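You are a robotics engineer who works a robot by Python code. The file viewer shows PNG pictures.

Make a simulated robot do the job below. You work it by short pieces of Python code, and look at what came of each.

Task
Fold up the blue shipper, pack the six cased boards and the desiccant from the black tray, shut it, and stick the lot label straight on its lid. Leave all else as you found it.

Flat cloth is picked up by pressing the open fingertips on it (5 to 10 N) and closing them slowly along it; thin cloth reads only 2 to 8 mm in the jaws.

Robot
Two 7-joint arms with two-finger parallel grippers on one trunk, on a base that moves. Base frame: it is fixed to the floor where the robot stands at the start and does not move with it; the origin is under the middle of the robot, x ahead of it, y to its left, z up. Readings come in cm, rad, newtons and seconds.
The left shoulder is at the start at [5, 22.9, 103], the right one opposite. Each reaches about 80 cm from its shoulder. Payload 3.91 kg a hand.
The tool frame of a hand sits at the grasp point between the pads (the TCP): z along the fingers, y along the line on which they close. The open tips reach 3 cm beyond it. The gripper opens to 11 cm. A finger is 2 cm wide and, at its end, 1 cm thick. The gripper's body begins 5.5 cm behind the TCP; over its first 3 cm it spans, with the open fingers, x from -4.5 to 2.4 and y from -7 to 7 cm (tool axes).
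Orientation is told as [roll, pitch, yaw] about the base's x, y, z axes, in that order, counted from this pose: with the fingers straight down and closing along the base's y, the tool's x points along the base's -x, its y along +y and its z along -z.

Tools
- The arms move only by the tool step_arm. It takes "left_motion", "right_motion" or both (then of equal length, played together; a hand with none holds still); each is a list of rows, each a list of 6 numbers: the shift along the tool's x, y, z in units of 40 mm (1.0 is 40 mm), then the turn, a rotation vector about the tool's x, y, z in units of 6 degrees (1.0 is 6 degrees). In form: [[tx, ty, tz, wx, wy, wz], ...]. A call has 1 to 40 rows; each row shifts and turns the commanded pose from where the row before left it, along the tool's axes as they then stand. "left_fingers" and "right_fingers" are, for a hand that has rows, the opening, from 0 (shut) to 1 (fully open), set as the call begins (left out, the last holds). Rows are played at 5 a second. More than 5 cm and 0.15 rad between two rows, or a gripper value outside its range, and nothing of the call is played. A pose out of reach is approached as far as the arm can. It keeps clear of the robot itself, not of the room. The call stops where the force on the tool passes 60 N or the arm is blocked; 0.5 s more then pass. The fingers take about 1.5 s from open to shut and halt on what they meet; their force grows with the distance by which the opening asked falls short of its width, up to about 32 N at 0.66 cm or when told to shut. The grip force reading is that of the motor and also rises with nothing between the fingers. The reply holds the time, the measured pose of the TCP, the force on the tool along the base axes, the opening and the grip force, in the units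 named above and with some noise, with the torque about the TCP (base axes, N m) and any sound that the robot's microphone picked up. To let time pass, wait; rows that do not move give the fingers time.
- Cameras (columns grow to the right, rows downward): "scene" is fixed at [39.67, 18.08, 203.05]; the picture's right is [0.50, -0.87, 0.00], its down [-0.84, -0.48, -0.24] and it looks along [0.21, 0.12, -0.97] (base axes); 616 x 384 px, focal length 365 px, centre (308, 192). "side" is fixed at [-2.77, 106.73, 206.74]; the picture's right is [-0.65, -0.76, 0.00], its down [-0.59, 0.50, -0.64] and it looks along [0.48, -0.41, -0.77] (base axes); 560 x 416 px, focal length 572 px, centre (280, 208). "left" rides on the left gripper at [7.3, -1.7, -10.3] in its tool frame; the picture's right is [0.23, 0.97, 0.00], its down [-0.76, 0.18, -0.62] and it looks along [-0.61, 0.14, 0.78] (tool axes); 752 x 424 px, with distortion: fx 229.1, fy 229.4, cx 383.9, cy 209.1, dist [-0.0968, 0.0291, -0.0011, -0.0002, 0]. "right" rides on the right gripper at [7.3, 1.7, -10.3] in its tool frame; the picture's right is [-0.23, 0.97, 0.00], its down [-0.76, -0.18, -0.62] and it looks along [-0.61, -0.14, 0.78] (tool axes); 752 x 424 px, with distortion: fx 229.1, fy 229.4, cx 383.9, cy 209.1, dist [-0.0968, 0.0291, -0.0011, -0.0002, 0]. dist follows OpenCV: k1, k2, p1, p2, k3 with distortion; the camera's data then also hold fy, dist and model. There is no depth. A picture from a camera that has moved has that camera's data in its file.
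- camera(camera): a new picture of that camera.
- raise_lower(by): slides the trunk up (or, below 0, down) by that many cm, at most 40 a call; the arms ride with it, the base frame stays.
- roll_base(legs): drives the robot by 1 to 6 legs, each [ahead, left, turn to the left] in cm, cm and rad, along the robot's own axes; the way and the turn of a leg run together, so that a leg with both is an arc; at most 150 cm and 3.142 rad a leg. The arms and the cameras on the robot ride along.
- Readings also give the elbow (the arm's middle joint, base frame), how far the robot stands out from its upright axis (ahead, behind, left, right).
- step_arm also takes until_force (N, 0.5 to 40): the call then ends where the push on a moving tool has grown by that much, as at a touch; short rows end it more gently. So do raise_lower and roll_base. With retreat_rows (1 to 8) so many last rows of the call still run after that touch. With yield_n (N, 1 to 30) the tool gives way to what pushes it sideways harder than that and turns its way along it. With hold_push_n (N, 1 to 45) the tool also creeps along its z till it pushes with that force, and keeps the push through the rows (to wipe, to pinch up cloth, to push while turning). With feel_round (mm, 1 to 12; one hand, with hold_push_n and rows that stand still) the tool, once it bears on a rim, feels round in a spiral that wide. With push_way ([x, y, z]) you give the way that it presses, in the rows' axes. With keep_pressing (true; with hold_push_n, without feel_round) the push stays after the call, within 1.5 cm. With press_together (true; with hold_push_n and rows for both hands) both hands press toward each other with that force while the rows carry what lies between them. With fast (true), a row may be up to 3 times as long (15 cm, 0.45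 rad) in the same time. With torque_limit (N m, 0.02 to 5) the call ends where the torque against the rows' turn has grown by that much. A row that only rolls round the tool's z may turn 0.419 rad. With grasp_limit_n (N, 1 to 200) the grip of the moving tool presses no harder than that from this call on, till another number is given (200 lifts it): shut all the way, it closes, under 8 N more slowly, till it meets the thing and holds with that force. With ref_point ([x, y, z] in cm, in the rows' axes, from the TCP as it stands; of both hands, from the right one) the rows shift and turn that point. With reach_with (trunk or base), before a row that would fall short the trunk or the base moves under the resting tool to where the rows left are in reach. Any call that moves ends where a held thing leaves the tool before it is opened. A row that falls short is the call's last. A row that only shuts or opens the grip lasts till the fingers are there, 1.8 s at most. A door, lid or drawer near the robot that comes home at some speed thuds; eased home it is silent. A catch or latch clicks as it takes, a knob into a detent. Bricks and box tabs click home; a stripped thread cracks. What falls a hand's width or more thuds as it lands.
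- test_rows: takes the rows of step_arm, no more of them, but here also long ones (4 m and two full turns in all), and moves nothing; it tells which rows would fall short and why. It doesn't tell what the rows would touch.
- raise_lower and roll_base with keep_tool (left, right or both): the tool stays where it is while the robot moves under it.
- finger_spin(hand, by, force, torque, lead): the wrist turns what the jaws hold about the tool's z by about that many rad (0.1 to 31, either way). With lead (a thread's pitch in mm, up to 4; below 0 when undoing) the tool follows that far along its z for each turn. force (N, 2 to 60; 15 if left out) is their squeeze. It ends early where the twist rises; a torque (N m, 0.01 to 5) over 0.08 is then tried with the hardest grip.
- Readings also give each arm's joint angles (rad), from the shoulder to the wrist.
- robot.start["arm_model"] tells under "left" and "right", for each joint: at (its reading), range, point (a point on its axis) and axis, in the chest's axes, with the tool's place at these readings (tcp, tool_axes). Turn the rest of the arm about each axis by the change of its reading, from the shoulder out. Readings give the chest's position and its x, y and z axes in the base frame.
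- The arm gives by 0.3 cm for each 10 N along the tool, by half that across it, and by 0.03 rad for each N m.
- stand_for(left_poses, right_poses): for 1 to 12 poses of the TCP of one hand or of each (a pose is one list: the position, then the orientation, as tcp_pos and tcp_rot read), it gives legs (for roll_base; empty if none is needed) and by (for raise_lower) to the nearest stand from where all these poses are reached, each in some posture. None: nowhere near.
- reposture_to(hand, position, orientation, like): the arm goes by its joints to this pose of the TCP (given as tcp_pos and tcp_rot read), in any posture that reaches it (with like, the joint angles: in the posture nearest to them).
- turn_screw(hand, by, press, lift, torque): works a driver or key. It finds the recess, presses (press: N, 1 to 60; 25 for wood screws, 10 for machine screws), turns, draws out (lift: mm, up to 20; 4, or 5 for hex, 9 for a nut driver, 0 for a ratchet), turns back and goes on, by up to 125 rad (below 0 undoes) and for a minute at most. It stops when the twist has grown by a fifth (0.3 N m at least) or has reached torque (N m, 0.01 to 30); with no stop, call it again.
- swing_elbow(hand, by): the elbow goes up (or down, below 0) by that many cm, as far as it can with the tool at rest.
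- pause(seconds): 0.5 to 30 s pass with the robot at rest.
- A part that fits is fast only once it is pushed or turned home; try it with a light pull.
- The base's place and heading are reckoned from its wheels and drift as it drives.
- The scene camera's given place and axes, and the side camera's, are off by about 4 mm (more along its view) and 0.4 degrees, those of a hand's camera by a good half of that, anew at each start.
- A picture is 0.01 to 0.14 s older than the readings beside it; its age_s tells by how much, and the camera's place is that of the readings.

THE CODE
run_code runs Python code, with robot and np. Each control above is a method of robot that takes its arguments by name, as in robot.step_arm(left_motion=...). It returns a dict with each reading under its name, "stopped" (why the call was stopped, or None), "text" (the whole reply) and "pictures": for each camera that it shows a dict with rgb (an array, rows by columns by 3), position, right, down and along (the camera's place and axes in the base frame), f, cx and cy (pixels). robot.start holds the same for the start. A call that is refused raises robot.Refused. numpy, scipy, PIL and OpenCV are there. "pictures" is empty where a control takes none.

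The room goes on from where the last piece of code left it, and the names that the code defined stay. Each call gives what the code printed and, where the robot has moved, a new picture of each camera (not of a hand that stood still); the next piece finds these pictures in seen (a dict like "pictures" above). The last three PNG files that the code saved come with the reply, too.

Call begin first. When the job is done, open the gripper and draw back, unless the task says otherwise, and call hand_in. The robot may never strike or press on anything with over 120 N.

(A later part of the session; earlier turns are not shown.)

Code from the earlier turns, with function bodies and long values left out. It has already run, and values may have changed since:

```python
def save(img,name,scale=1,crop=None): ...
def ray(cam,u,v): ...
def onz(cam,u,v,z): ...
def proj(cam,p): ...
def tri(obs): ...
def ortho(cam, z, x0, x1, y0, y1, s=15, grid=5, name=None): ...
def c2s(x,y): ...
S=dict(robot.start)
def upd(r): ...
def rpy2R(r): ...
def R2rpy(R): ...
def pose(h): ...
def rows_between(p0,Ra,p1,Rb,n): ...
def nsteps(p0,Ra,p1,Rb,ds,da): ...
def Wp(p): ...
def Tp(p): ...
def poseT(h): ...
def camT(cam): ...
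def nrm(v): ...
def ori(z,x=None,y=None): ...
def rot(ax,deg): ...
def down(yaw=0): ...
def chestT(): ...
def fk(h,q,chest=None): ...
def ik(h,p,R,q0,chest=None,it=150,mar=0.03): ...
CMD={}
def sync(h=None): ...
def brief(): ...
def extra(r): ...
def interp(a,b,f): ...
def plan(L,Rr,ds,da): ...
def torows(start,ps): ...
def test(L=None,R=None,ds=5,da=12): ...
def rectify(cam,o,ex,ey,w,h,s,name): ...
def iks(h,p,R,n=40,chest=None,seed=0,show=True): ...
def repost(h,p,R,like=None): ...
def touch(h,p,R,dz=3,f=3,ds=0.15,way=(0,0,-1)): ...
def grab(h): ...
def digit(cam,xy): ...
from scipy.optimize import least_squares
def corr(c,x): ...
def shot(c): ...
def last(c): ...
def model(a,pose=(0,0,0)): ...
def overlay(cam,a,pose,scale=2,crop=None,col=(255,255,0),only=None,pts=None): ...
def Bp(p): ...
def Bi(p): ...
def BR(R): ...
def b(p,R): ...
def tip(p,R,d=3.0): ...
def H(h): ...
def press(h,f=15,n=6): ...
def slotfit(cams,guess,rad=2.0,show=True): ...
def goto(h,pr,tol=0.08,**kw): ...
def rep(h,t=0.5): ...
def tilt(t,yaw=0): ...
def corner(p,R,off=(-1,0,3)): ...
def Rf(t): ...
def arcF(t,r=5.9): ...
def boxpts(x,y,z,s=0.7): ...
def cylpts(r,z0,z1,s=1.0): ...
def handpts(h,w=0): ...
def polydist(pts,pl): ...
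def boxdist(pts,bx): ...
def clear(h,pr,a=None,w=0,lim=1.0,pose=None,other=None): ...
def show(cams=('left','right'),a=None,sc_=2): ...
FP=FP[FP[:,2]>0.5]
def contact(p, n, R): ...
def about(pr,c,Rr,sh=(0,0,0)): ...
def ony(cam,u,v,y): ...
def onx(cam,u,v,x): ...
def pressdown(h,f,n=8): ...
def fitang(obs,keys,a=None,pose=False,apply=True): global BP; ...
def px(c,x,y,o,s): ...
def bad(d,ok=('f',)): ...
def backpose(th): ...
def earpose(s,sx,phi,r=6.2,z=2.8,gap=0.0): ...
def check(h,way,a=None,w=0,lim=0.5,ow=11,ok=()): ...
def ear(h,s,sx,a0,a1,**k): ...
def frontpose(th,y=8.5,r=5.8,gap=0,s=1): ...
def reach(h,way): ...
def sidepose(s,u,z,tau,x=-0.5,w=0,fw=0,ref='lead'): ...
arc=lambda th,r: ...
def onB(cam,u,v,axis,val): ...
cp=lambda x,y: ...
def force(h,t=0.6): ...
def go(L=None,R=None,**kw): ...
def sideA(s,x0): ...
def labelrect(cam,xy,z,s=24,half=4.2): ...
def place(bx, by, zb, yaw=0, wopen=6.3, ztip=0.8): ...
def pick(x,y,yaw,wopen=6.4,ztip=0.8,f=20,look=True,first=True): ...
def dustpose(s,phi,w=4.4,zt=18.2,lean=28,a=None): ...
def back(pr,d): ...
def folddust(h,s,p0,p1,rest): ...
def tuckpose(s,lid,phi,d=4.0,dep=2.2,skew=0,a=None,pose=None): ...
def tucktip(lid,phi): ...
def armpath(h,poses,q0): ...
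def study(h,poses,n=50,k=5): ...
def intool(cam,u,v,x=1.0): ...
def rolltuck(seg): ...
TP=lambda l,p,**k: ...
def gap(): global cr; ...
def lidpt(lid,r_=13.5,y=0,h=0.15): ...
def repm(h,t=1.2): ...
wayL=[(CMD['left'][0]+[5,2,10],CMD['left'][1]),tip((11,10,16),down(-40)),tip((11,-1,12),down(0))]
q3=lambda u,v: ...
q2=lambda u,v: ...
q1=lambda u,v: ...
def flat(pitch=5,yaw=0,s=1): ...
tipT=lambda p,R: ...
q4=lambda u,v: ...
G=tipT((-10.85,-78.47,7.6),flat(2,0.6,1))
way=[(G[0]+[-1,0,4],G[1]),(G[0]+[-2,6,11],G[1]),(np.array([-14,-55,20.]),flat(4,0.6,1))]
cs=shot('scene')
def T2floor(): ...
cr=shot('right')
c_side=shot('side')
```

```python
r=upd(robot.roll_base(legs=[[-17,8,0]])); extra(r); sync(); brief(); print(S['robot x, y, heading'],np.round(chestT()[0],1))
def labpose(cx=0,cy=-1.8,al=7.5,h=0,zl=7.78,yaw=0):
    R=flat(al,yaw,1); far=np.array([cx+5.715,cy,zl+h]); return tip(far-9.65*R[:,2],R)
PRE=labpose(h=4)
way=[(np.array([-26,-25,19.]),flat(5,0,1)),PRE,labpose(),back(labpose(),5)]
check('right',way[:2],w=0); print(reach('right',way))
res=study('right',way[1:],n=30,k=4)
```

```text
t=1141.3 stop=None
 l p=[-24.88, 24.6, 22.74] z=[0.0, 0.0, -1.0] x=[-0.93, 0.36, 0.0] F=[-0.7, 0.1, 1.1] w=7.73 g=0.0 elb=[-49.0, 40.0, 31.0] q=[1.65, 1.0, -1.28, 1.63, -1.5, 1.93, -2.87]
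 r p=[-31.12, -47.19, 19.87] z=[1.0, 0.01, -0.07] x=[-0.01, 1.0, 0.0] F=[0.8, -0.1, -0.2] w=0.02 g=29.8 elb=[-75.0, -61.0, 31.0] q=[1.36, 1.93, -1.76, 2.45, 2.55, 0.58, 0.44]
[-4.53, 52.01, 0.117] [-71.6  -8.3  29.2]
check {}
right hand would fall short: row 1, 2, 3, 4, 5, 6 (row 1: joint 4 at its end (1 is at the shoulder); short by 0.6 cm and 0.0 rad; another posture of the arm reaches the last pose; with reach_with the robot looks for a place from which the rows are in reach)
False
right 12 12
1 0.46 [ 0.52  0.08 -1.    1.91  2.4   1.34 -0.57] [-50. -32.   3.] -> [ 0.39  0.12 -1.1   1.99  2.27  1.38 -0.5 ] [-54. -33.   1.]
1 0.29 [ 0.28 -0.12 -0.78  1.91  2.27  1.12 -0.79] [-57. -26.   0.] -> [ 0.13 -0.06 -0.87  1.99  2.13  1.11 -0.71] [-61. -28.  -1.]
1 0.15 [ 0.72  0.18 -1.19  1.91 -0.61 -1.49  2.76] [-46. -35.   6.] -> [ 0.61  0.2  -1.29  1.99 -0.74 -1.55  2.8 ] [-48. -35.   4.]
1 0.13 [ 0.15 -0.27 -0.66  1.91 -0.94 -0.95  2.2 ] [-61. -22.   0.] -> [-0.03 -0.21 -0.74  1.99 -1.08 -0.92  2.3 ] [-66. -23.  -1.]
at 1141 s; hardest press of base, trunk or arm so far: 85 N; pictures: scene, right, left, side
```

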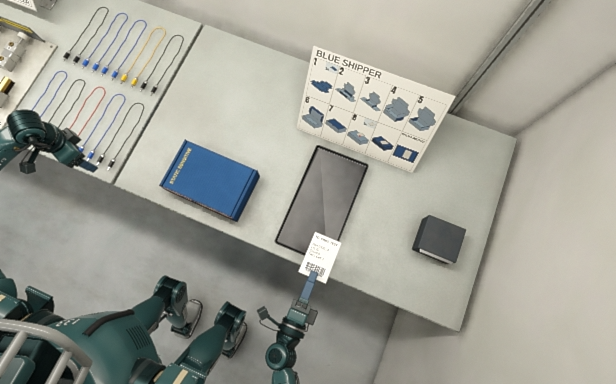

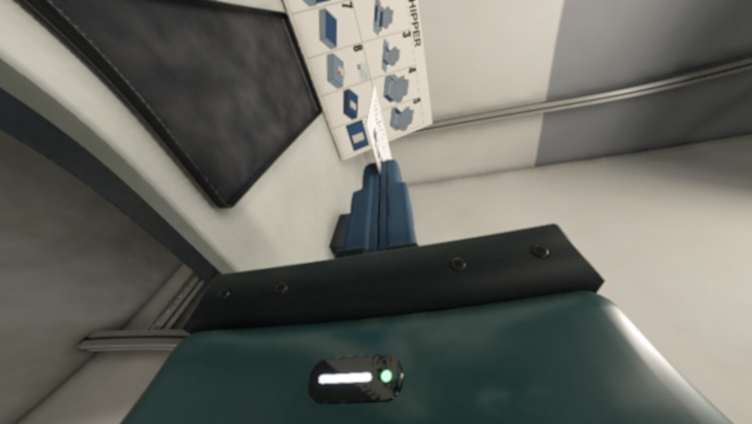

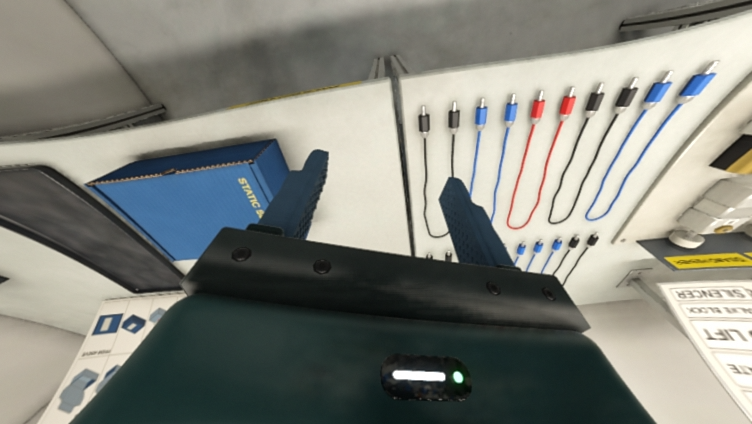

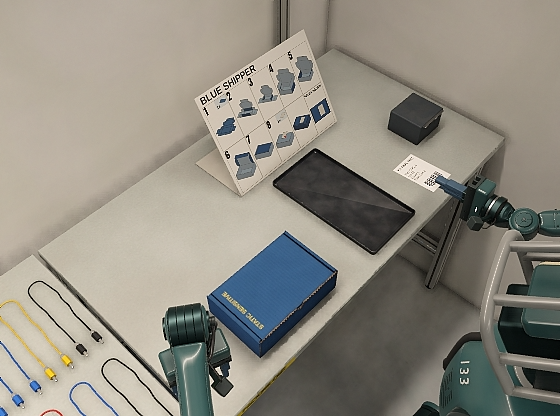

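```python
way=[(np.array([-18,-46,19.]),flat(5,0,1)),(np.array([-15,-27,17.]),flat(6,0,1)),PRE]
check('right',way,w=0); okk=reach('right',way+[labpose(),back(labpose(),5)]); print(okk)
if okk:
    go(R=way[0],quiet=True); go(R=way[1]); goto('right',PRE); brief()
```

```text
check {}
right hand would fall short: row 6, 7 (row 6: joint 5 at its end (1 is at the shoulder); short by 3.5 cm and 0.017 rad; another posture of the arm reaches the last pose; with reach_with the robot looks for a place from which the rows are in reach)
False
at 1141 s; hardest press of base, trunk or arm so far: 85 N; pictures: scene, side
```

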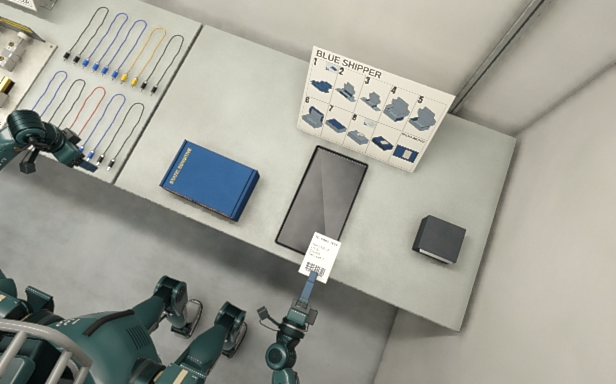

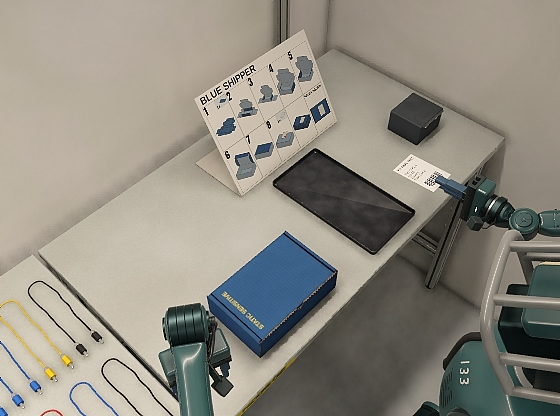

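```python
go(R=(np.array([-22,-46,19.]),flat(5,0,1)))
r=upd(robot.swing_elbow(hand='right',by=-22)); extra(r); sync('right'); brief()
way=[(np.array([-19,-27,17.]),flat(6,0,1)),PRE]
okk=reach('right',way+[labpose(),back(labpose(),5)]); print(okk)
if okk:
    go(R=way[0]); goto('right',PRE); brief()
```

```text
t=1142.5 stop=None
 l p=[-24.89, 24.6, 22.73] z=[0.0, 0.0, -1.0] x=[-0.93, 0.36, 0.0] F=[0.8, 0.0, 0.6] w=7.73 g=0.1 elb=[-49.0, 40.0, 31.0] q=[1.65, 1.0, -1.28, 1.63, -1.5, 1.93, -2.87]
 r p=[-22.02, -45.99, 18.84] z=[1.0, 0.01, -0.09] x=[-0.01, 1.0, 0.0] F=[-0.4, 0.1, -0.6] w=0.02 g=30.0 elb=[-65.0, -62.0, 29.0] q=[1.33, 1.59, -1.66, 2.22, 2.76, 0.66, 0.31]
  !! right hand out of reach, approached as far as the arm can: row 1
t=1143.9 stop=None
 l p=[-24.92, 24.59, 22.78] z=[0.0, 0.0, -1.0] x=[-0.93, 0.36, 0.0] F=[1.0, -0.3, -0.2] w=7.73 g=0.1 elb=[-48.0, 40.0, 31.0] q=[1.66, 1.0, -1.28, 1.62, -1.5, 1.94, -2.87]
 r p=[-22.09, -45.99, 18.98] z=[1.0, 0.0, -0.09] x=[-0.0, 1.0, 0.0] F=[0.2, 0.4, -0.3] w=0.02 g=30.2 elb=[-65.0, -62.0, 28.0] q=[1.34, 1.6, -1.65, 2.22, 2.78, 0.65, 0.29]
right hand would fall short: row 3 (row 3: joint 5 at its end (1 is at the shoulder); short by 1.3 cm and 0.017 rad; another posture of the arm reaches the last pose; with reach_with the robot looks for a place from which the rows are in reach)
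False
at 1144 s; hardest press of base, trunk or arm so far: 85 N; pictures: scene, right, side
```

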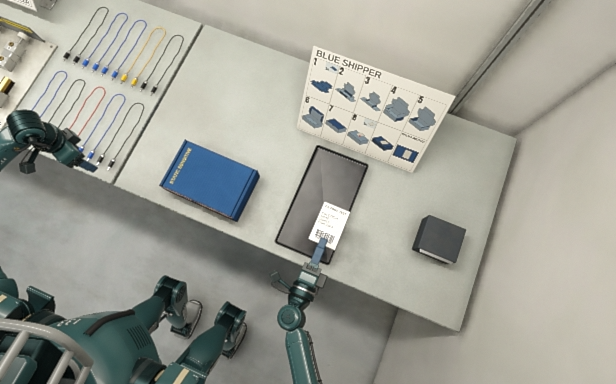

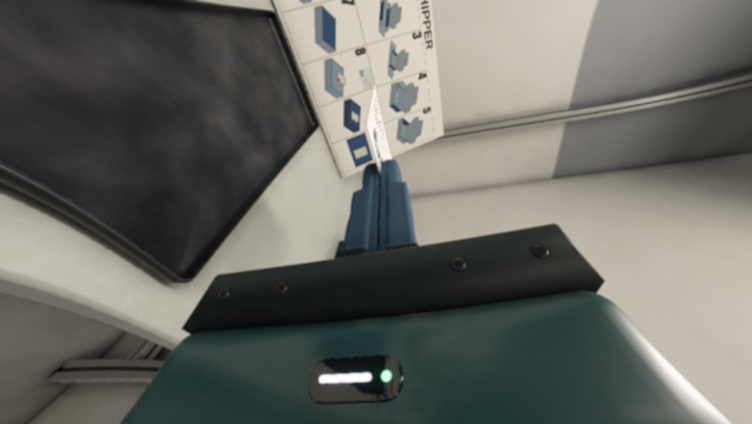

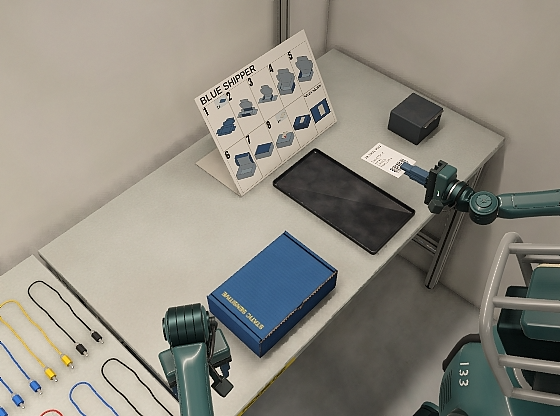

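```python
q0=np.array(S['right_joint angles'])
TG=(np.array([-21,-22,20.]),flat(7,-0.8,1))
q1_,e,pts=ik('right',TG[0],TG[1],[0.45,0.2,-0.95,1.95,2.4,1.2,-0.57]); print(np.round(q1_,2),e,np.round(pts[3]))
for t in np.linspace(0,1,7):
    pp,RR_,pts,_=fk('right',q0+(q1_-q0)*t); print(round(t,2),np.round(pp,1),np.round(RR_[:,2],2),np.round(RR_[:,0],2),'far',np.round(pp+12.7*RR_[:,2],1),'elb',np.round(pts[3]),clear('right',(pp,RR_),None,0,2))
print([ (round(o[1],2),np.round(o[2],2)) for o in armpath('right',[TG,PRE,labpose(),back(labpose(),5)],q1_)])
```

```text
[ 0.51  0.43 -0.67  2.28  2.8   1.34 -0.76] 0.00016679701915938344 [-51. -43.   4.]
0.0 [-22.2 -46.1  18.7] [ 1.    0.01 -0.09] [-0.01  1.    0.  ] far [ -9.5 -46.   17.6] elb [-65. -62.  28.] {}
0.17 [-20.  -38.8  19.6] [ 1.    0.09 -0.04] [-0.1   0.99 -0.1 ] far [ -7.3 -37.6  19.1] elb [-60. -61.  26.] {}
0.33 [-19.1 -32.1  20.3] [0.99 0.15 0.01] [-0.14  0.98 -0.16] far [ -6.6 -30.2  20.5] elb [-55. -59.  23.] {}
0.5 [-19.2 -26.7  21.1] [0.99 0.16 0.04] [-0.15  0.98 -0.16] far [ -6.7 -24.7  21.6] elb [-52. -56.  18.] {}
0.67 [-19.8 -23.2  21.6] [0.99 0.13 0.05] [-0.12  0.98 -0.13] far [ -7.2 -21.6  22.2] elb [-50. -53.  14.] {}
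0.83 [-20.4 -21.8  21.5] [ 1.    0.07 -0.01] [-0.07  1.   -0.07] far [ -7.7 -20.9  21.4] elb [-50. -48.   9.] {}
1.0 [-21. -22.  20.] [ 0.99 -0.01 -0.12] [0.01 1.   0.  ] far [ -8.4 -22.2  18.5] elb [-51. -43.   4.] {}
[(0.06, array([ 0.51,  0.43, -0.67,  2.28,  2.8 ,  1.34, -0.76])), (0.46, array([ 0.51,  0.06, -0.98,  1.91,  2.4 ,  1.33, -0.6 ])), (0.49, array([ 0.46,  0.09, -1.01,  1.85,  2.34,  1.27, -0.5 ])), (0.5, array([ 0.38,  0.1 , -1.07,  1.99,  2.26,  1.36, -0.53]))]
at 1144 s; hardest press of base, trunk or arm so far: 85 N; pictures: none, as the robot has not moved
```

```python
TG=(np.array([-21,-10,21.]),flat(7,-0.8,1))
q1_,e,pts=ik('right',TG[0],TG[1],[0.5,0.15,-0.95,1.95,2.4,1.33,-0.6]); print(np.round(q1_,2),e,np.round(pts[3]))
print([np.round(fk('right',q0+(q1_-q0)*t)[0]).tolist() for t in np.linspace(0,1,6)])
repost('right',TG[0],TG[1],like=q1_)
okk=reach('right',[PRE,labpose(),back(labpose(),5)]); print(okk)
if okk: goto('right',PRE)
LV=tip((5.5,3,19),tilt(20,-45))
wayL=[(np.array([-18,16,26.]),tilt(10,-30)),LV]
check('left',wayL,w=0,ow=0.1); print(reach('left',wayL+[tip((5.5,-1.8,8),tilt(20,-45))]))
study('left',[LV,tip((5.5,-1.8,8),tilt(20,-45))],n=30,k=3); brief()
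```

```text
[ 0.62  0.06 -0.87  2.07  2.55  1.46 -0.78] 6.196467367212459e-06 [-48. -31.   4.]
[[-22.0, -46.0, 19.0], [-18.0, -36.0, 19.0], [-17.0, -26.0, 20.0], [-18.0, -18.0, 21.0], [-19.0, -13.0, 22.0], [-21.0, -10.0, 21.0]]
Traceback (most recent call last):
  File "code127", line 4, in <module>
    repost('right',TG[0],TG[1],like=q1_)
    ~~~~~~^^^^^^^^^^^^^^^^^^^^^^^^^^^^^^
  File "code11", line 5, in repost
    r=upd(robot.reposture_to(**a)); extra(r); sync(h); brief(); return r
          ~~~~~~~~~~~~~~~~~~^^^^^
Refused: it found no way there; nothing moved
at 1144 s; hardest press of base, trunk or arm so far: 85 N; pictures: scene, side
```

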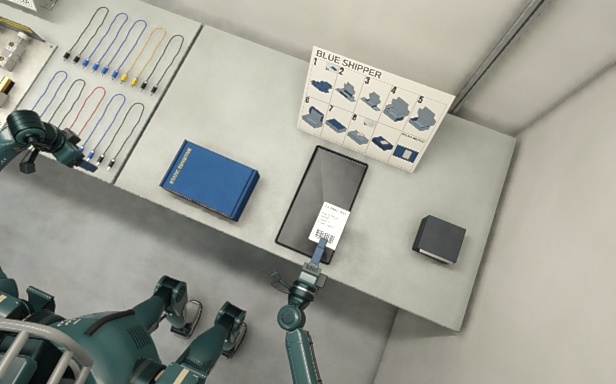

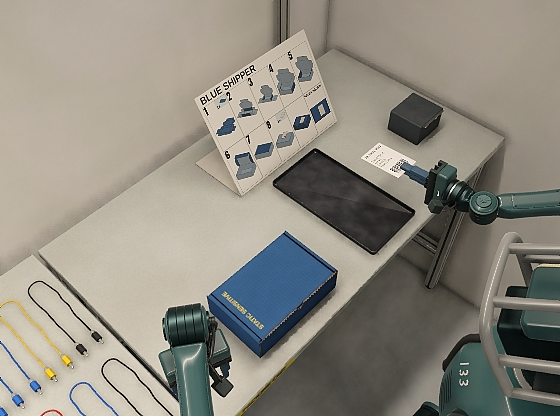

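```python
sync('right')
for yw,pt in ((10,0),(15,5),(20,8),(10,15),(-10,5)):
    way=[(np.array([-19,-36,19.]),flat(pt,yw,1)),(np.array([-17,-24,19.]),flat(pt,yw,1)),(np.array([-18,-12,16.]),flat(7,yw/2,1)),PRE]
    print(yw,pt); okk=reach('right',way+[labpose(),back(labpose(),5)])
    if okk: break
print(okk); check('right',way,w=0)
```

```text
10 0
True
check {}
at 1144 s; hardest press of base, trunk or arm so far: 85 N; pictures: scene, side
```

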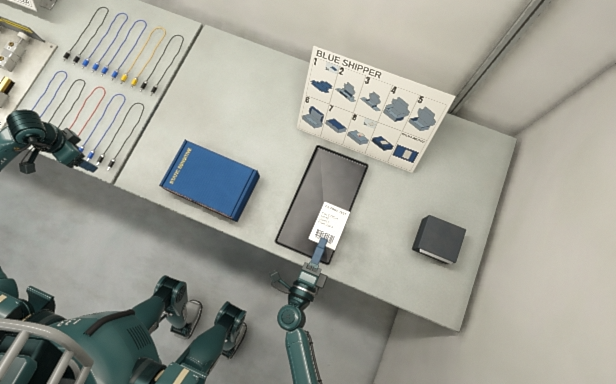

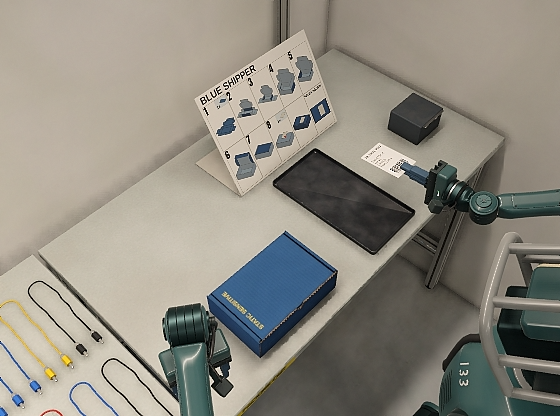

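```python
r=go(R=way[:2],ds=2)
if not r['short']: r=go(R=way[2],ds=2)
if not r['short']: goto('right',PRE,ds=1.5); brief()
print(reach('right',[labpose(),back(labpose(),5)]))
LV=tip((5.5,3,19),tilt(20,-45))
wayL=[(np.array([-18,16,26.]),tilt(10,-30)),LV]
check('left',wayL,w=0,ow=0.1); print(reach('left',wayL+[tip((5.5,-1.8,8),tilt(20,-45))]))
res=study('left',[LV,tip((5.5,-1.8,8),tilt(20,-45))],n=30,k=3)
```

```text
t=1147.6 stop=None
 l p=[-24.91, 24.6, 22.74] z=[0.0, 0.0, -1.0] x=[-0.93, 0.36, 0.0] F=[0.5, 0.6, -0.3] w=7.73 g=0.0 elb=[-48.0, 40.0, 31.0] q=[1.66, 1.0, -1.27, 1.62, -1.5, 1.94, -2.87]
 r p=[-17.02, -24.01, 19.04] z=[0.99, 0.17, -0.0] x=[-0.17, 0.99, -0.0] F=[0.3, -0.4, 0.3] w=0.02 g=29.8 elb=[-47.0, -55.0, 24.0] q=[1.35, 0.93, -1.66, 2.15, 2.81, 1.08, 0.16]
t=1149.5 stop=None
 l p=[-24.91, 24.6, 22.75] z=[0.0, 0.0, -1.0] x=[-0.93, 0.36, 0.0] F=[-1.0, -0.5, 0.4] w=7.73 g=0.1 elb=[-48.0, 40.0, 31.0] q=[1.66, 1.0, -1.28, 1.62, -1.5, 1.94, -2.87]
 r p=[-17.9, -11.89, 15.81] z=[0.99, 0.09, -0.12] x=[-0.09, 1.0, -0.01] F=[0.1, -0.0, -0.1] w=0.02 g=30.0 elb=[-41.0, -43.0, 16.0] q=[1.09, 0.46, -1.41, 2.0, 2.86, 1.42, -0.14]
t=1151.4 stop=None
 l p=[-24.91, 24.6, 22.74] z=[0.0, 0.0, -1.0] x=[-0.93, 0.36, 0.0] F=[-0.2, -0.4, -0.2] w=7.73 g=0.1 elb=[-48.0, 40.0, 31.0] q=[1.66, 1.0, -1.28, 1.62, -1.5, 1.94, -2.87]
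 r p=[-21.03, -7.01, 13.5] z=[0.99, -0.01, -0.13] x=[0.01, 1.0, 0.0] F=[0.0, 0.0, -0.4] w=0.02 g=30.3 elb=[-42.0, -36.0, 10.0] q=[0.9, 0.23, -1.35, 1.92, 2.66, 1.59, -0.24]
True
check {}
left hand would fall short: row 6, 7, 8 (row 6: joint 7 at its end (1 is at the shoulder); short by 3.2 cm and 0.052 rad; another posture of the arm reaches the last pose; with reach_with the robot looks for a place from which the rows are in reach)
False
left 7 7
1 0.59 [ 1.74  0.28 -1.49  1.01  1.66 -1.41 -0.06] [-37.  21.  34.] -> [ 1.57  0.19 -1.57  1.    1.57 -1.22  0.01] [-36.  19.  29.]
1 0.39 [ 1.54  0.22 -1.07  1.01  1.29 -1.62 -0.08] [-36.  20.  29.] -> [ 1.37  0.15 -1.15  1.    1.2  -1.43 -0.03] [-36.  17.  23.]
1 0.14 [ 1.34  0.03 -0.52  1.01  0.75 -1.86 -0.23] [-36.  14.  23.] -> [ 1.15 -0.04 -0.6   1.    0.67 -1.66 -0.21] [-38.  12.  18.]
at 1151 s; hardest press of base, trunk or arm so far: 85 N; pictures: scene, right, side
```

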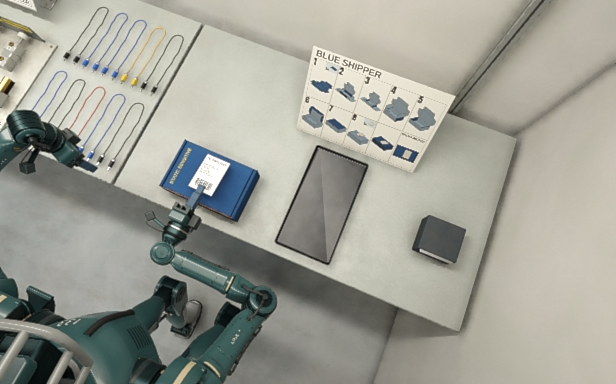

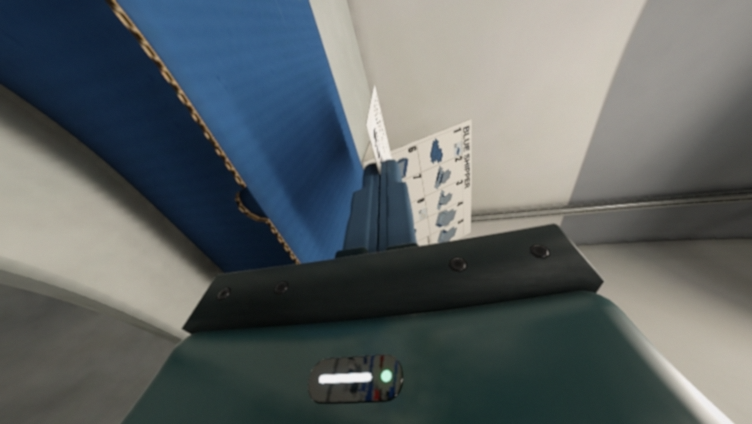

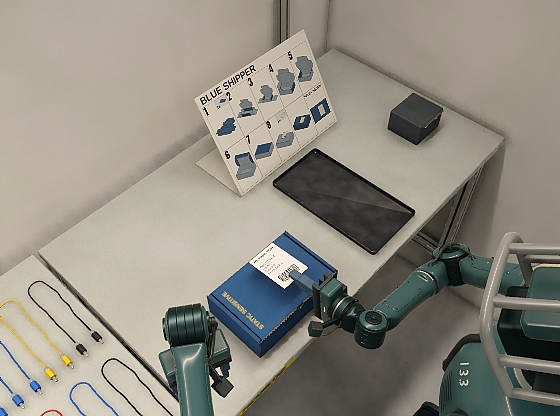

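```python
qa=np.array([1.72,0.9,-1.3,1.25,-1.5,0.45,-2.8]); qb=np.array([1.72,0.9,-1.3,1.25,1.5,-0.45,0.3])
for t in np.linspace(0,1,5):
    pp,RR_,pts,_=fk('left',qa+(qb-qa)*t); print(np.round(pp,1),np.round(RR_[:,2],2),np.round(RR_[:,0],2),np.round(pts[3]))
qL=np.array(S['left_joint angles'])
w=[fk('left',qL+(qa-qL)*t)[:2] for t in (0.35,0.7,1.0)]
check('left',w,w=8,ow=0.1)
if reach('left',w):
    go(L=w,lf=0)
    pb=fk('left',qb)[:2]
    try: repost('left',pb[0],pb[1],like=qb)
    except Exception as e: print(e)
    wayL=[(np.array([-10,10,32.]),tilt(45,-45)),LV]
    check('left',wayL,w=0,ow=0.1); print(reach('left',wayL+[tip((5.5,-1.8,8),tilt(20,-45))]))
```

```text
[-2.3 22.7 42.9] [ 0.92 -0.39 -0.05] [-0.21 -0.37 -0.9 ] [-46.  38.  32.]
[-3.8 20.7 48.5] [ 0.84 -0.49  0.24] [-0.54 -0.77  0.33] [-46.  38.  32.]
[-3.3 24.  51.2] [ 0.87 -0.32  0.39] [-0.22  0.45  0.86] [-46.  38.  32.]
[-1.6 26.5 48.3] [ 0.96 -0.18  0.23] [ 0.26  0.9  -0.34] [-46.  38.  32.]
[-1.9 23.8 42.9] [ 0.94 -0.33 -0.05] [-0.13 -0.23 -0.96] [-46.  38.  32.]
check {}
t=1155.6 stop=None
 l p=[-2.26, 22.78, 42.89] z=[0.92, -0.38, -0.05] x=[-0.21, -0.37, -0.9] F=[0.8, 0.6, 0.6] w=0.00 g=24.0 elb=[-45.0, 37.0, 28.0] q=[1.48, 0.83, -0.9, 1.26, -1.73, 0.61, -2.8]
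 r p=[-21.03, -7.02, 13.52] z=[0.99, -0.01, -0.13] x=[0.01, 1.0, 0.0] F=[0.2, -0.0, 0.3] w=0.02 g=30.1 elb=[-42.0, -36.0, 10.0] q=[0.89, 0.23, -1.35, 1.91, 2.65, 1.58, -0.23]
t=1160.4 stop=None
 l p=[-1.77, 23.78, 43.47] z=[0.94, -0.33, -0.06] x=[-0.14, -0.23, -0.96] F=[-0.4, 0.3, -0.6] w=0.00 g=24.5 elb=[-47.0, 38.0, 35.0] q=[1.87, 0.91, -1.54, 1.24, 1.64, -0.36, 0.28]
 r p=[-21.03, -7.01, 13.49] z=[0.99, -0.01, -0.13] x=[0.01, 1.0, 0.0] F=[0.0, 1.1, 0.0] w=0.02 g=30.2 elb=[-42.0, -36.0, 10.0] q=[0.89, 0.23, -1.35, 1.91, 2.65, 1.58, -0.23]
check {}
True
at 1160 s; hardest press of base, trunk or arm so far: 85 N; pictures: scene, left, side
```

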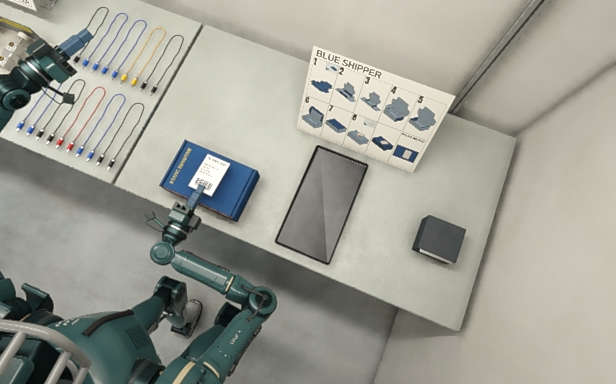

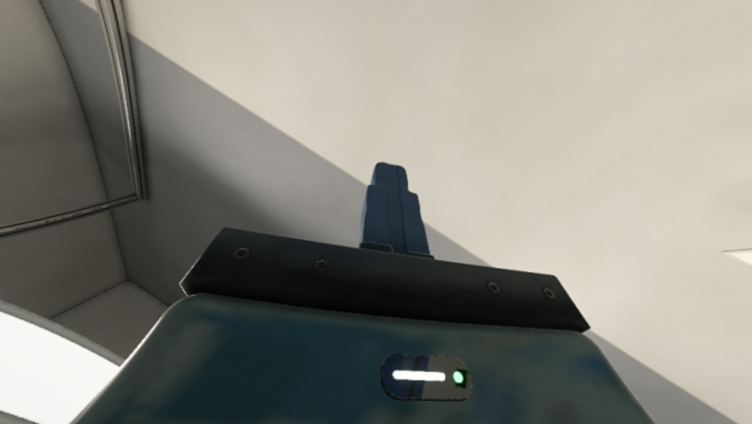

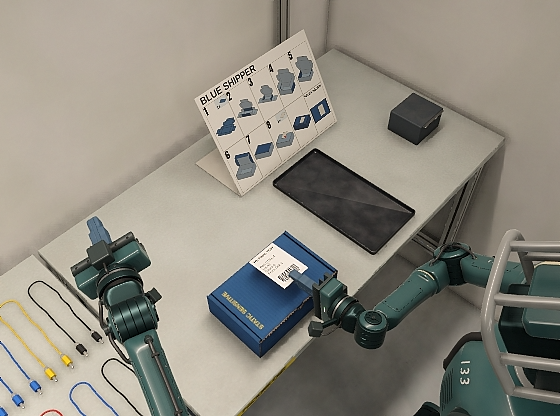

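```python
V1=tip((2,3,21),tilt(5,-80)); V2=tip((3,-3,21),tilt(0,-60))
w=[(np.array([-10,12,32.]),tilt(45,-50)),V1]
check('left',w+[V2],w=10,ow=0.1)
if reach('left',w+[V2]):
    goto('left',w,lf=0.95); d1=shot('left'); goto('left',V2); d2=shot('left'); brief()
    save(d1['rgb'],'a.png',3,(140,0,640,300)); save(d2['rgb'],'b.png',3,(140,0,640,300))
```

```text
check {}
left hand would fall short: row 12 (row 12: the arm is stretched; short by 0.8 cm and 0.052 rad; the last pose is in reach with the trunk moved by 5.0 cm; with reach_with the robot looks for a place from which the rows are in reach)
at 1160 s; hardest press of base, trunk or arm so far: 85 N; pictures: scene, side
```

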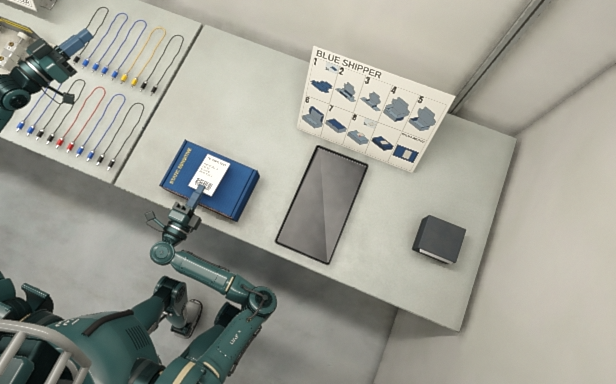

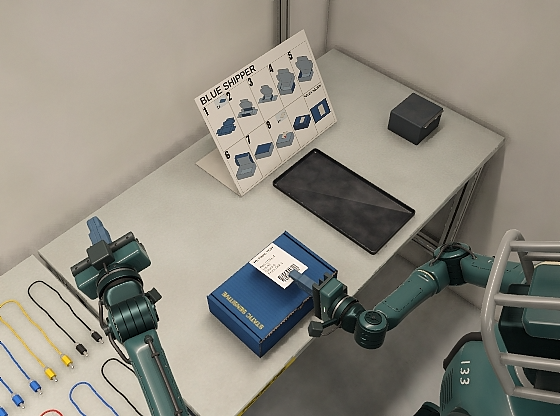

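```python
V1=tip((1,4,21),tilt(5,-80)); V2=tip((2,-4,19),tilt(12,-50))
w=[(np.array([-10,12,32.]),tilt(45,-50)),V1]
check('left',w+[V2],w=10,ow=0.1)
if reach('left',w+[V2]):
    goto('left',w,lf=0.95); d1=shot('left'); goto('left',V2); d2=shot('left'); brief()
    save(d1['rgb'],'a.png',3,(140,0,640,300)); save(d2['rgb'],'b.png',3,(140,0,640,300))
```

```text
check {}
t=1169.1 stop=None
 l p=[-12.61, -8.89, 21.84] z=[0.13, -0.16, -0.98] x=[-0.62, 0.76, -0.2] F=[-0.2, -0.4, 0.2] w=10.43 g=0.2 elb=[-37.0, 14.0, 38.0] q=[1.86, 0.06, -1.73, 0.88, 1.9, -1.44, -0.07]
 r p=[-21.04, -7.02, 13.51] z=[0.99, -0.01, -0.13] x=[0.01, 1.0, 0.0] F=[0.9, 0.9, 0.4] w=0.02 g=30.2 elb=[-42.0, -36.0, 10.0] q=[0.89, 0.23, -1.35, 1.92, 2.65, 1.58, -0.24]
at 1169 s; hardest press of base, trunk or arm so far: 85 N; pictures: scene, left, side, a.png, b.png
```

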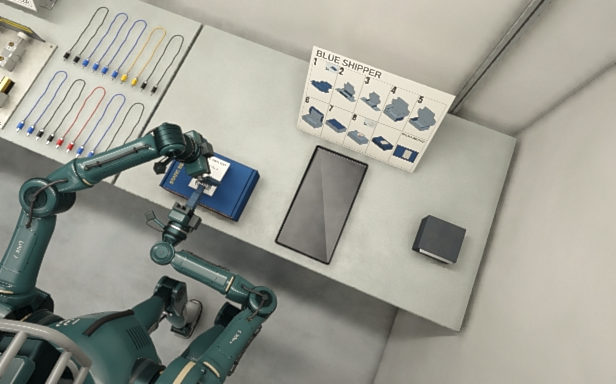

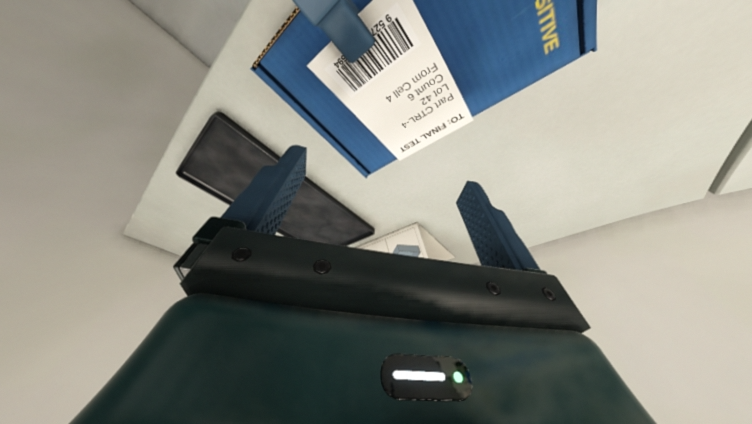

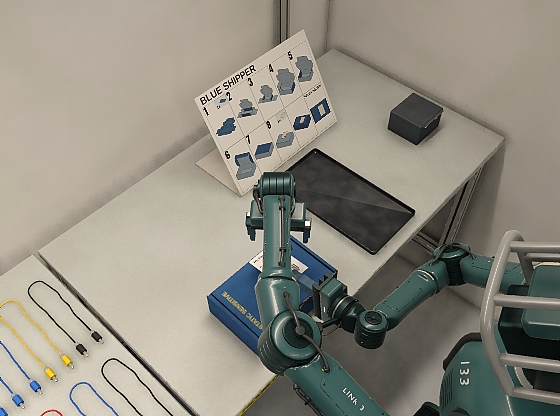

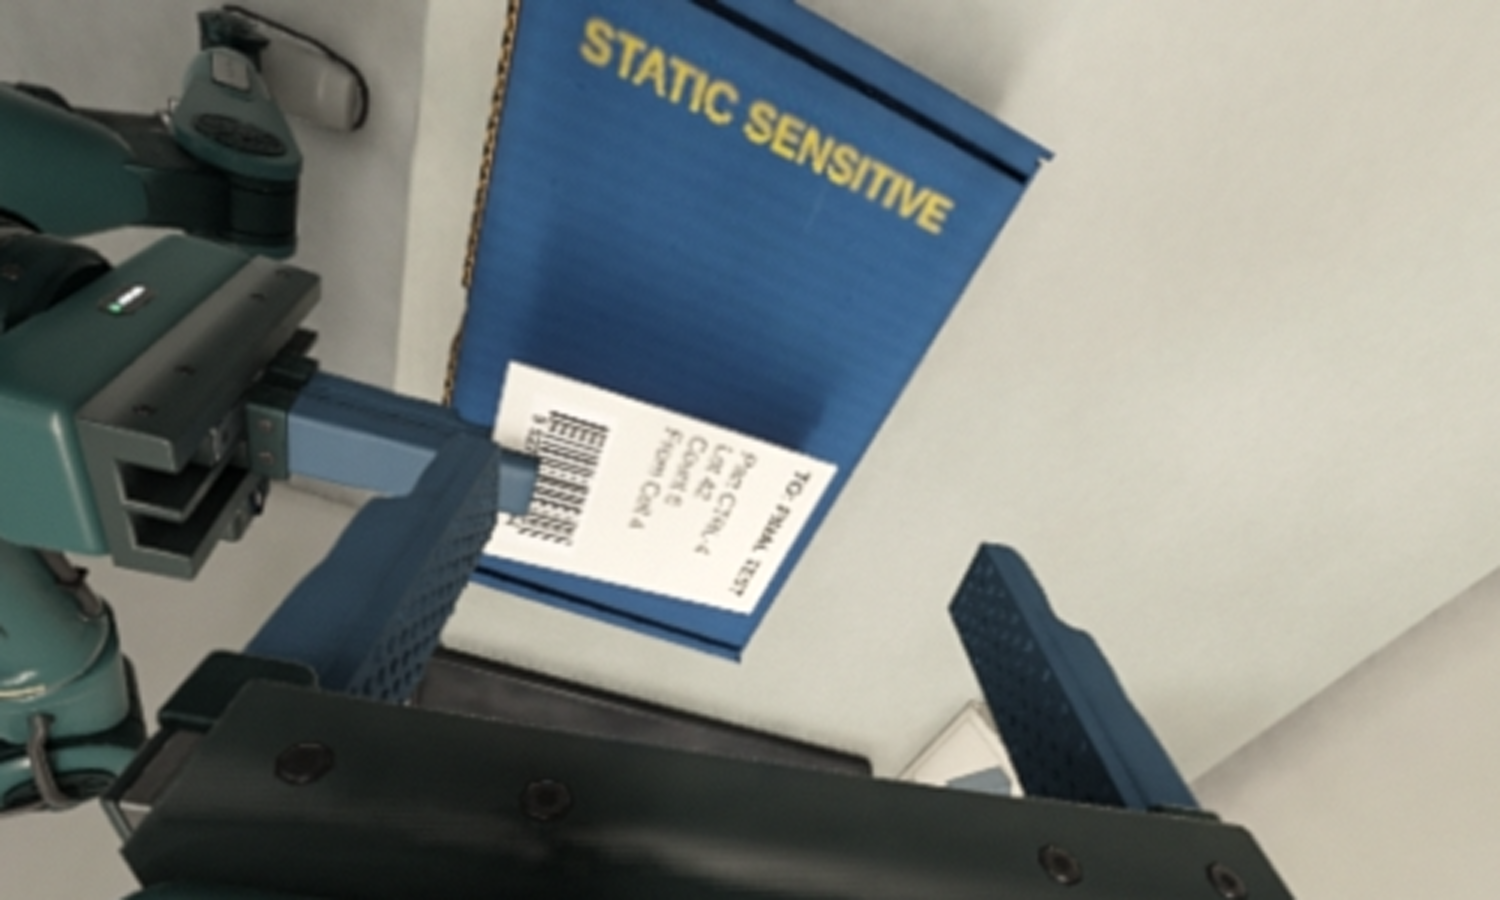

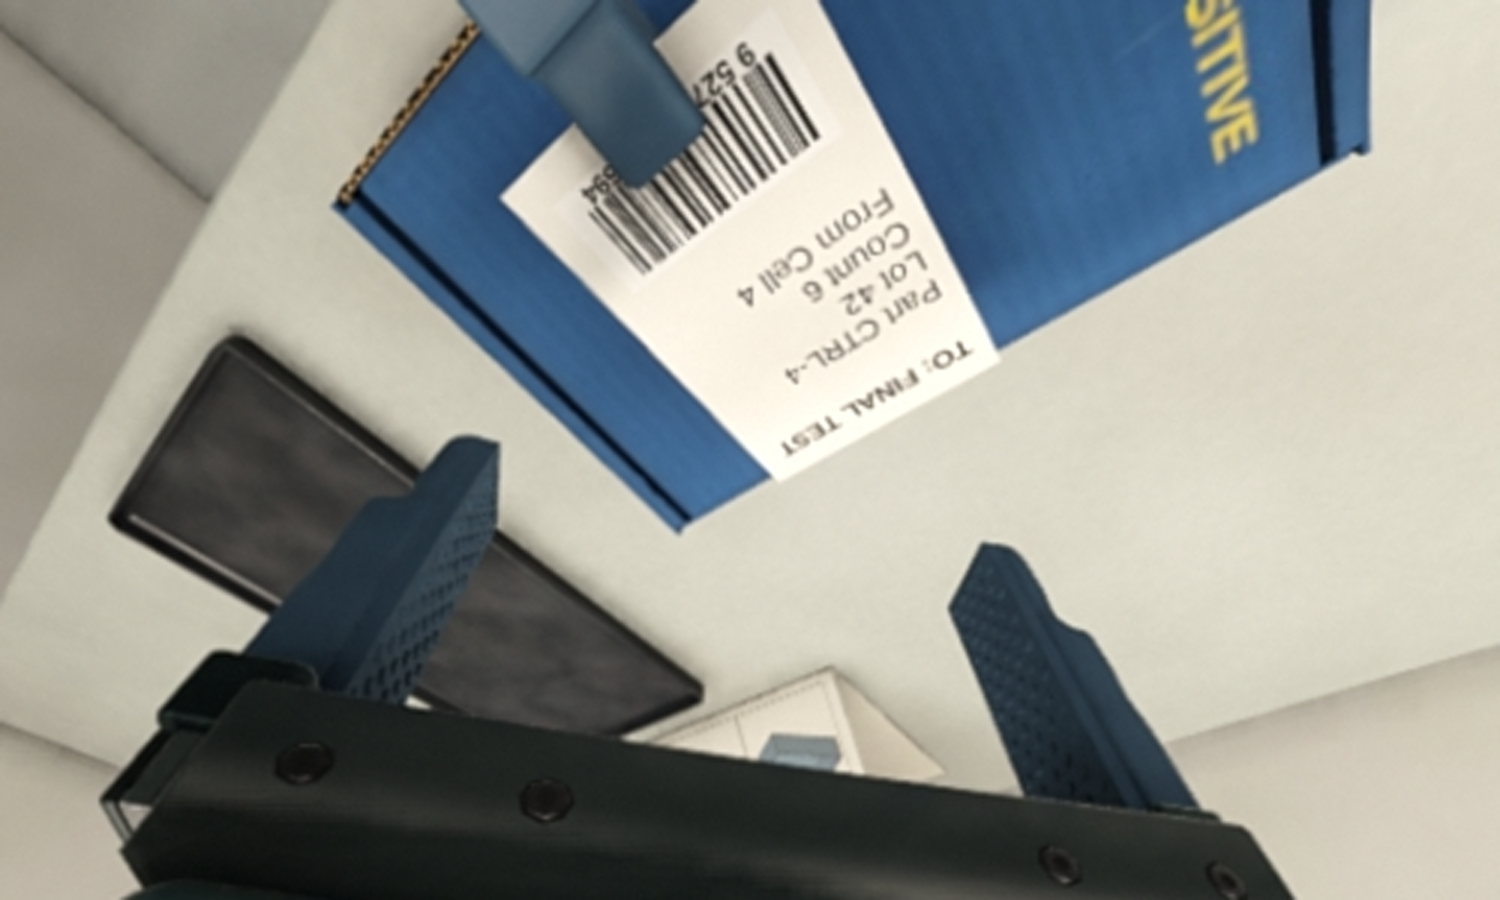

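```python
e1=lambda u,v:(d1,140+u/3-0.33,v/3-0.33); e2=lambda u,v:(d2,140+u/3-0.33,v/3-0.33)
LW,LL=7.62,11.43
LC={'nl':(-LL/2,LW/2,0),'nr':(-LL/2,-LW/2,0),'fl':(LL/2,LW/2,0),'fr':(LL/2,-LW/2,0)}
def fitrigid(obs,x0,free=(0,1,2,3,4,5)):
    x0=np.array(x0,float); free=list(free)
    def f(v):
        x=x0.copy(); x[free]=v; R_=rot('z',x[5])@rot('y',x[4])@rot('x',x[3])
        return np.concatenate([proj(o[0],R_@np.array(P)+x[:3])[0]-np.array(o[1:]) for P,o in obs])
    s=least_squares(f,x0[free]); x=x0.copy(); x[free]=s.x; return np.round(x,2),round(float(np.abs(s.fun).max()),2)
lab,e=fitrigid([(LC['nl'],e1(511,361)),(LC['fl'],e1(838,465)),(LC['fr'],e1(751,614)),(LC['nr'],e2(500,195)),(LC['fl'],e2(1001,358)),(LC['fr'],e2(779,484))],[-14,-7,12.5,0,7,0]); print('label',lab,e)
BC={'bl':(8.42,12.82,0),'br':(8.42,-12.82,0),'fr':(-8.42,-12.82,0),'fl':(-8.42,12.82,0)}
bx,e=fitrigid([(BC['bl'],e1(1055,155)),(BC['br'],e1(740,662)),(BC['bl'],e2(1370,153)),(BC['br'],e2(681,533)),(BC['fr'],e2(332,206))],[-14,-5,7.7,0,0,0],free=(0,1,2,5)); print('box',bx,e)
print(tri([e1(1055,155),e2(1370,153)]),tri([e1(740,662),e2(681,533)]),tri([e1(838,465),e2(1001,358)]),tri([e1(751,614),e2(779,484)]))
pR_,RR_=poseT('right'); print('expected label centre',np.round(pR_+(3+9.65-LL/2)*RR_[:,2],2),np.degrees(np.arctan2(RR_[1,2],RR_[0,2])))
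```

```text
label [-13.9   -7.04  12.73  -0.88   6.95  -0.8 ] 0.61
box [-14.08  -5.06   7.81   0.     0.    -0.78] 0.94
(array([-5.43851357,  7.68449816,  7.69800895]), [0.06, 0.06]) (array([ -5.85421781, -17.88084038,   7.83495269]), [0.03, 0.03]) (array([-8.17510834, -3.28836619, 11.9409582 ]), [0.02, 0.02]) (array([ -8.21997162, -10.98954265,  12.02409302]), [0.04, 0.04])
expected label centre [-14.16  -7.11  12.61] -0.7237254276394366
at 1169 s; hardest press of base, trunk or arm so far: 85 N; pictures: none, as the robot has not moved
```

```python
BP=[-14.08,-5.06,-0.78]
sync('right'); pR_,RR_=CMD['right']
Rl=rot('z',lab[5])@rot('y',lab[4])@rot('x',lab[3]); pl=lab[:3]
LinH=(RR_.T@(pl-pR_),RR_.T@Rl)     # label in the hand's frame
def handfor(far,pitch):
    Rt=rot('z',BP[2])@rot('y',pitch); c=Bp(far)-Rt[:,0]*LL/2; Rh=Rt@LinH[1].T; return (c-Rh@LinH[0],Rh)
FAR=np.array([5.55,-1.9,7.75])
def leftat(pt,h=0,R=None):
    R=tilt(20,-45) if R is None else R; nlab=rot('y',7.8)[:,2]; P=FP@R.T; k=np.argmin(P@nlab)
    return b(np.array(pt)+[0,0,h]-P[k],R)
PL=FAR+[-1.1,0,0.15]
print(clear('right',handfor(FAR,7.8),None,0,0.8),np.round(Bi(leftat(PL)[0]),2),clear('left',leftat(PL),None,0,0.3,other=(handfor(FAR,7.8),0.1)))
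goto('right',handfor(FAR+[0,0,0.6],7.8),ds=1,until_force=3)
if reach('left',[leftat(PL,4),leftat(PL)]):
    go(L=CMD['left'],lf=0,hold=4,quiet=True); goto('left',leftat(PL,4),ds=1.5)
brief(); d3=shot('left'); cr=shot('right')
save(d3['rgb'],'a.png',3,(60,0,560,290)); save(np.clip(cr['rgb']*1.3,0,255).astype(np.uint8),'b.png',5,(250,40,480,270))
```

```text
{'f-/F': 0.5, 'f-/lid': 0.2, 'f-/T': 0.4} [ 5.1  -1.13 11.06] {'f+/lid': 0.2, 'f-/lid': 0.2}
t=1178.8 stop=None
 l p=[-8.93, -6.24, 15.04] z=[0.24, -0.24, -0.94] x=[-0.66, 0.67, -0.34] F=[1.0, -0.0, 0.1] w=0.00 g=21.2 elb=[-36.0, 18.0, 34.0] q=[1.74, 0.17, -1.78, 0.97, 1.82, -1.17, -0.02]
 r p=[-21.22, -6.96, 10.04] z=[0.99, -0.01, -0.15] x=[0.01, 1.0, 0.01] F=[-0.3, -0.7, 0.3] w=0.02 g=29.8 elb=[-45.0, -36.0, 8.0] q=[0.78, 0.22, -1.34, 1.86, 2.56, 1.52, -0.21]
at 1179 s; hardest press of base, trunk or arm so far: 85 N; pictures: scene, right, left, side, a.png, b.png
```

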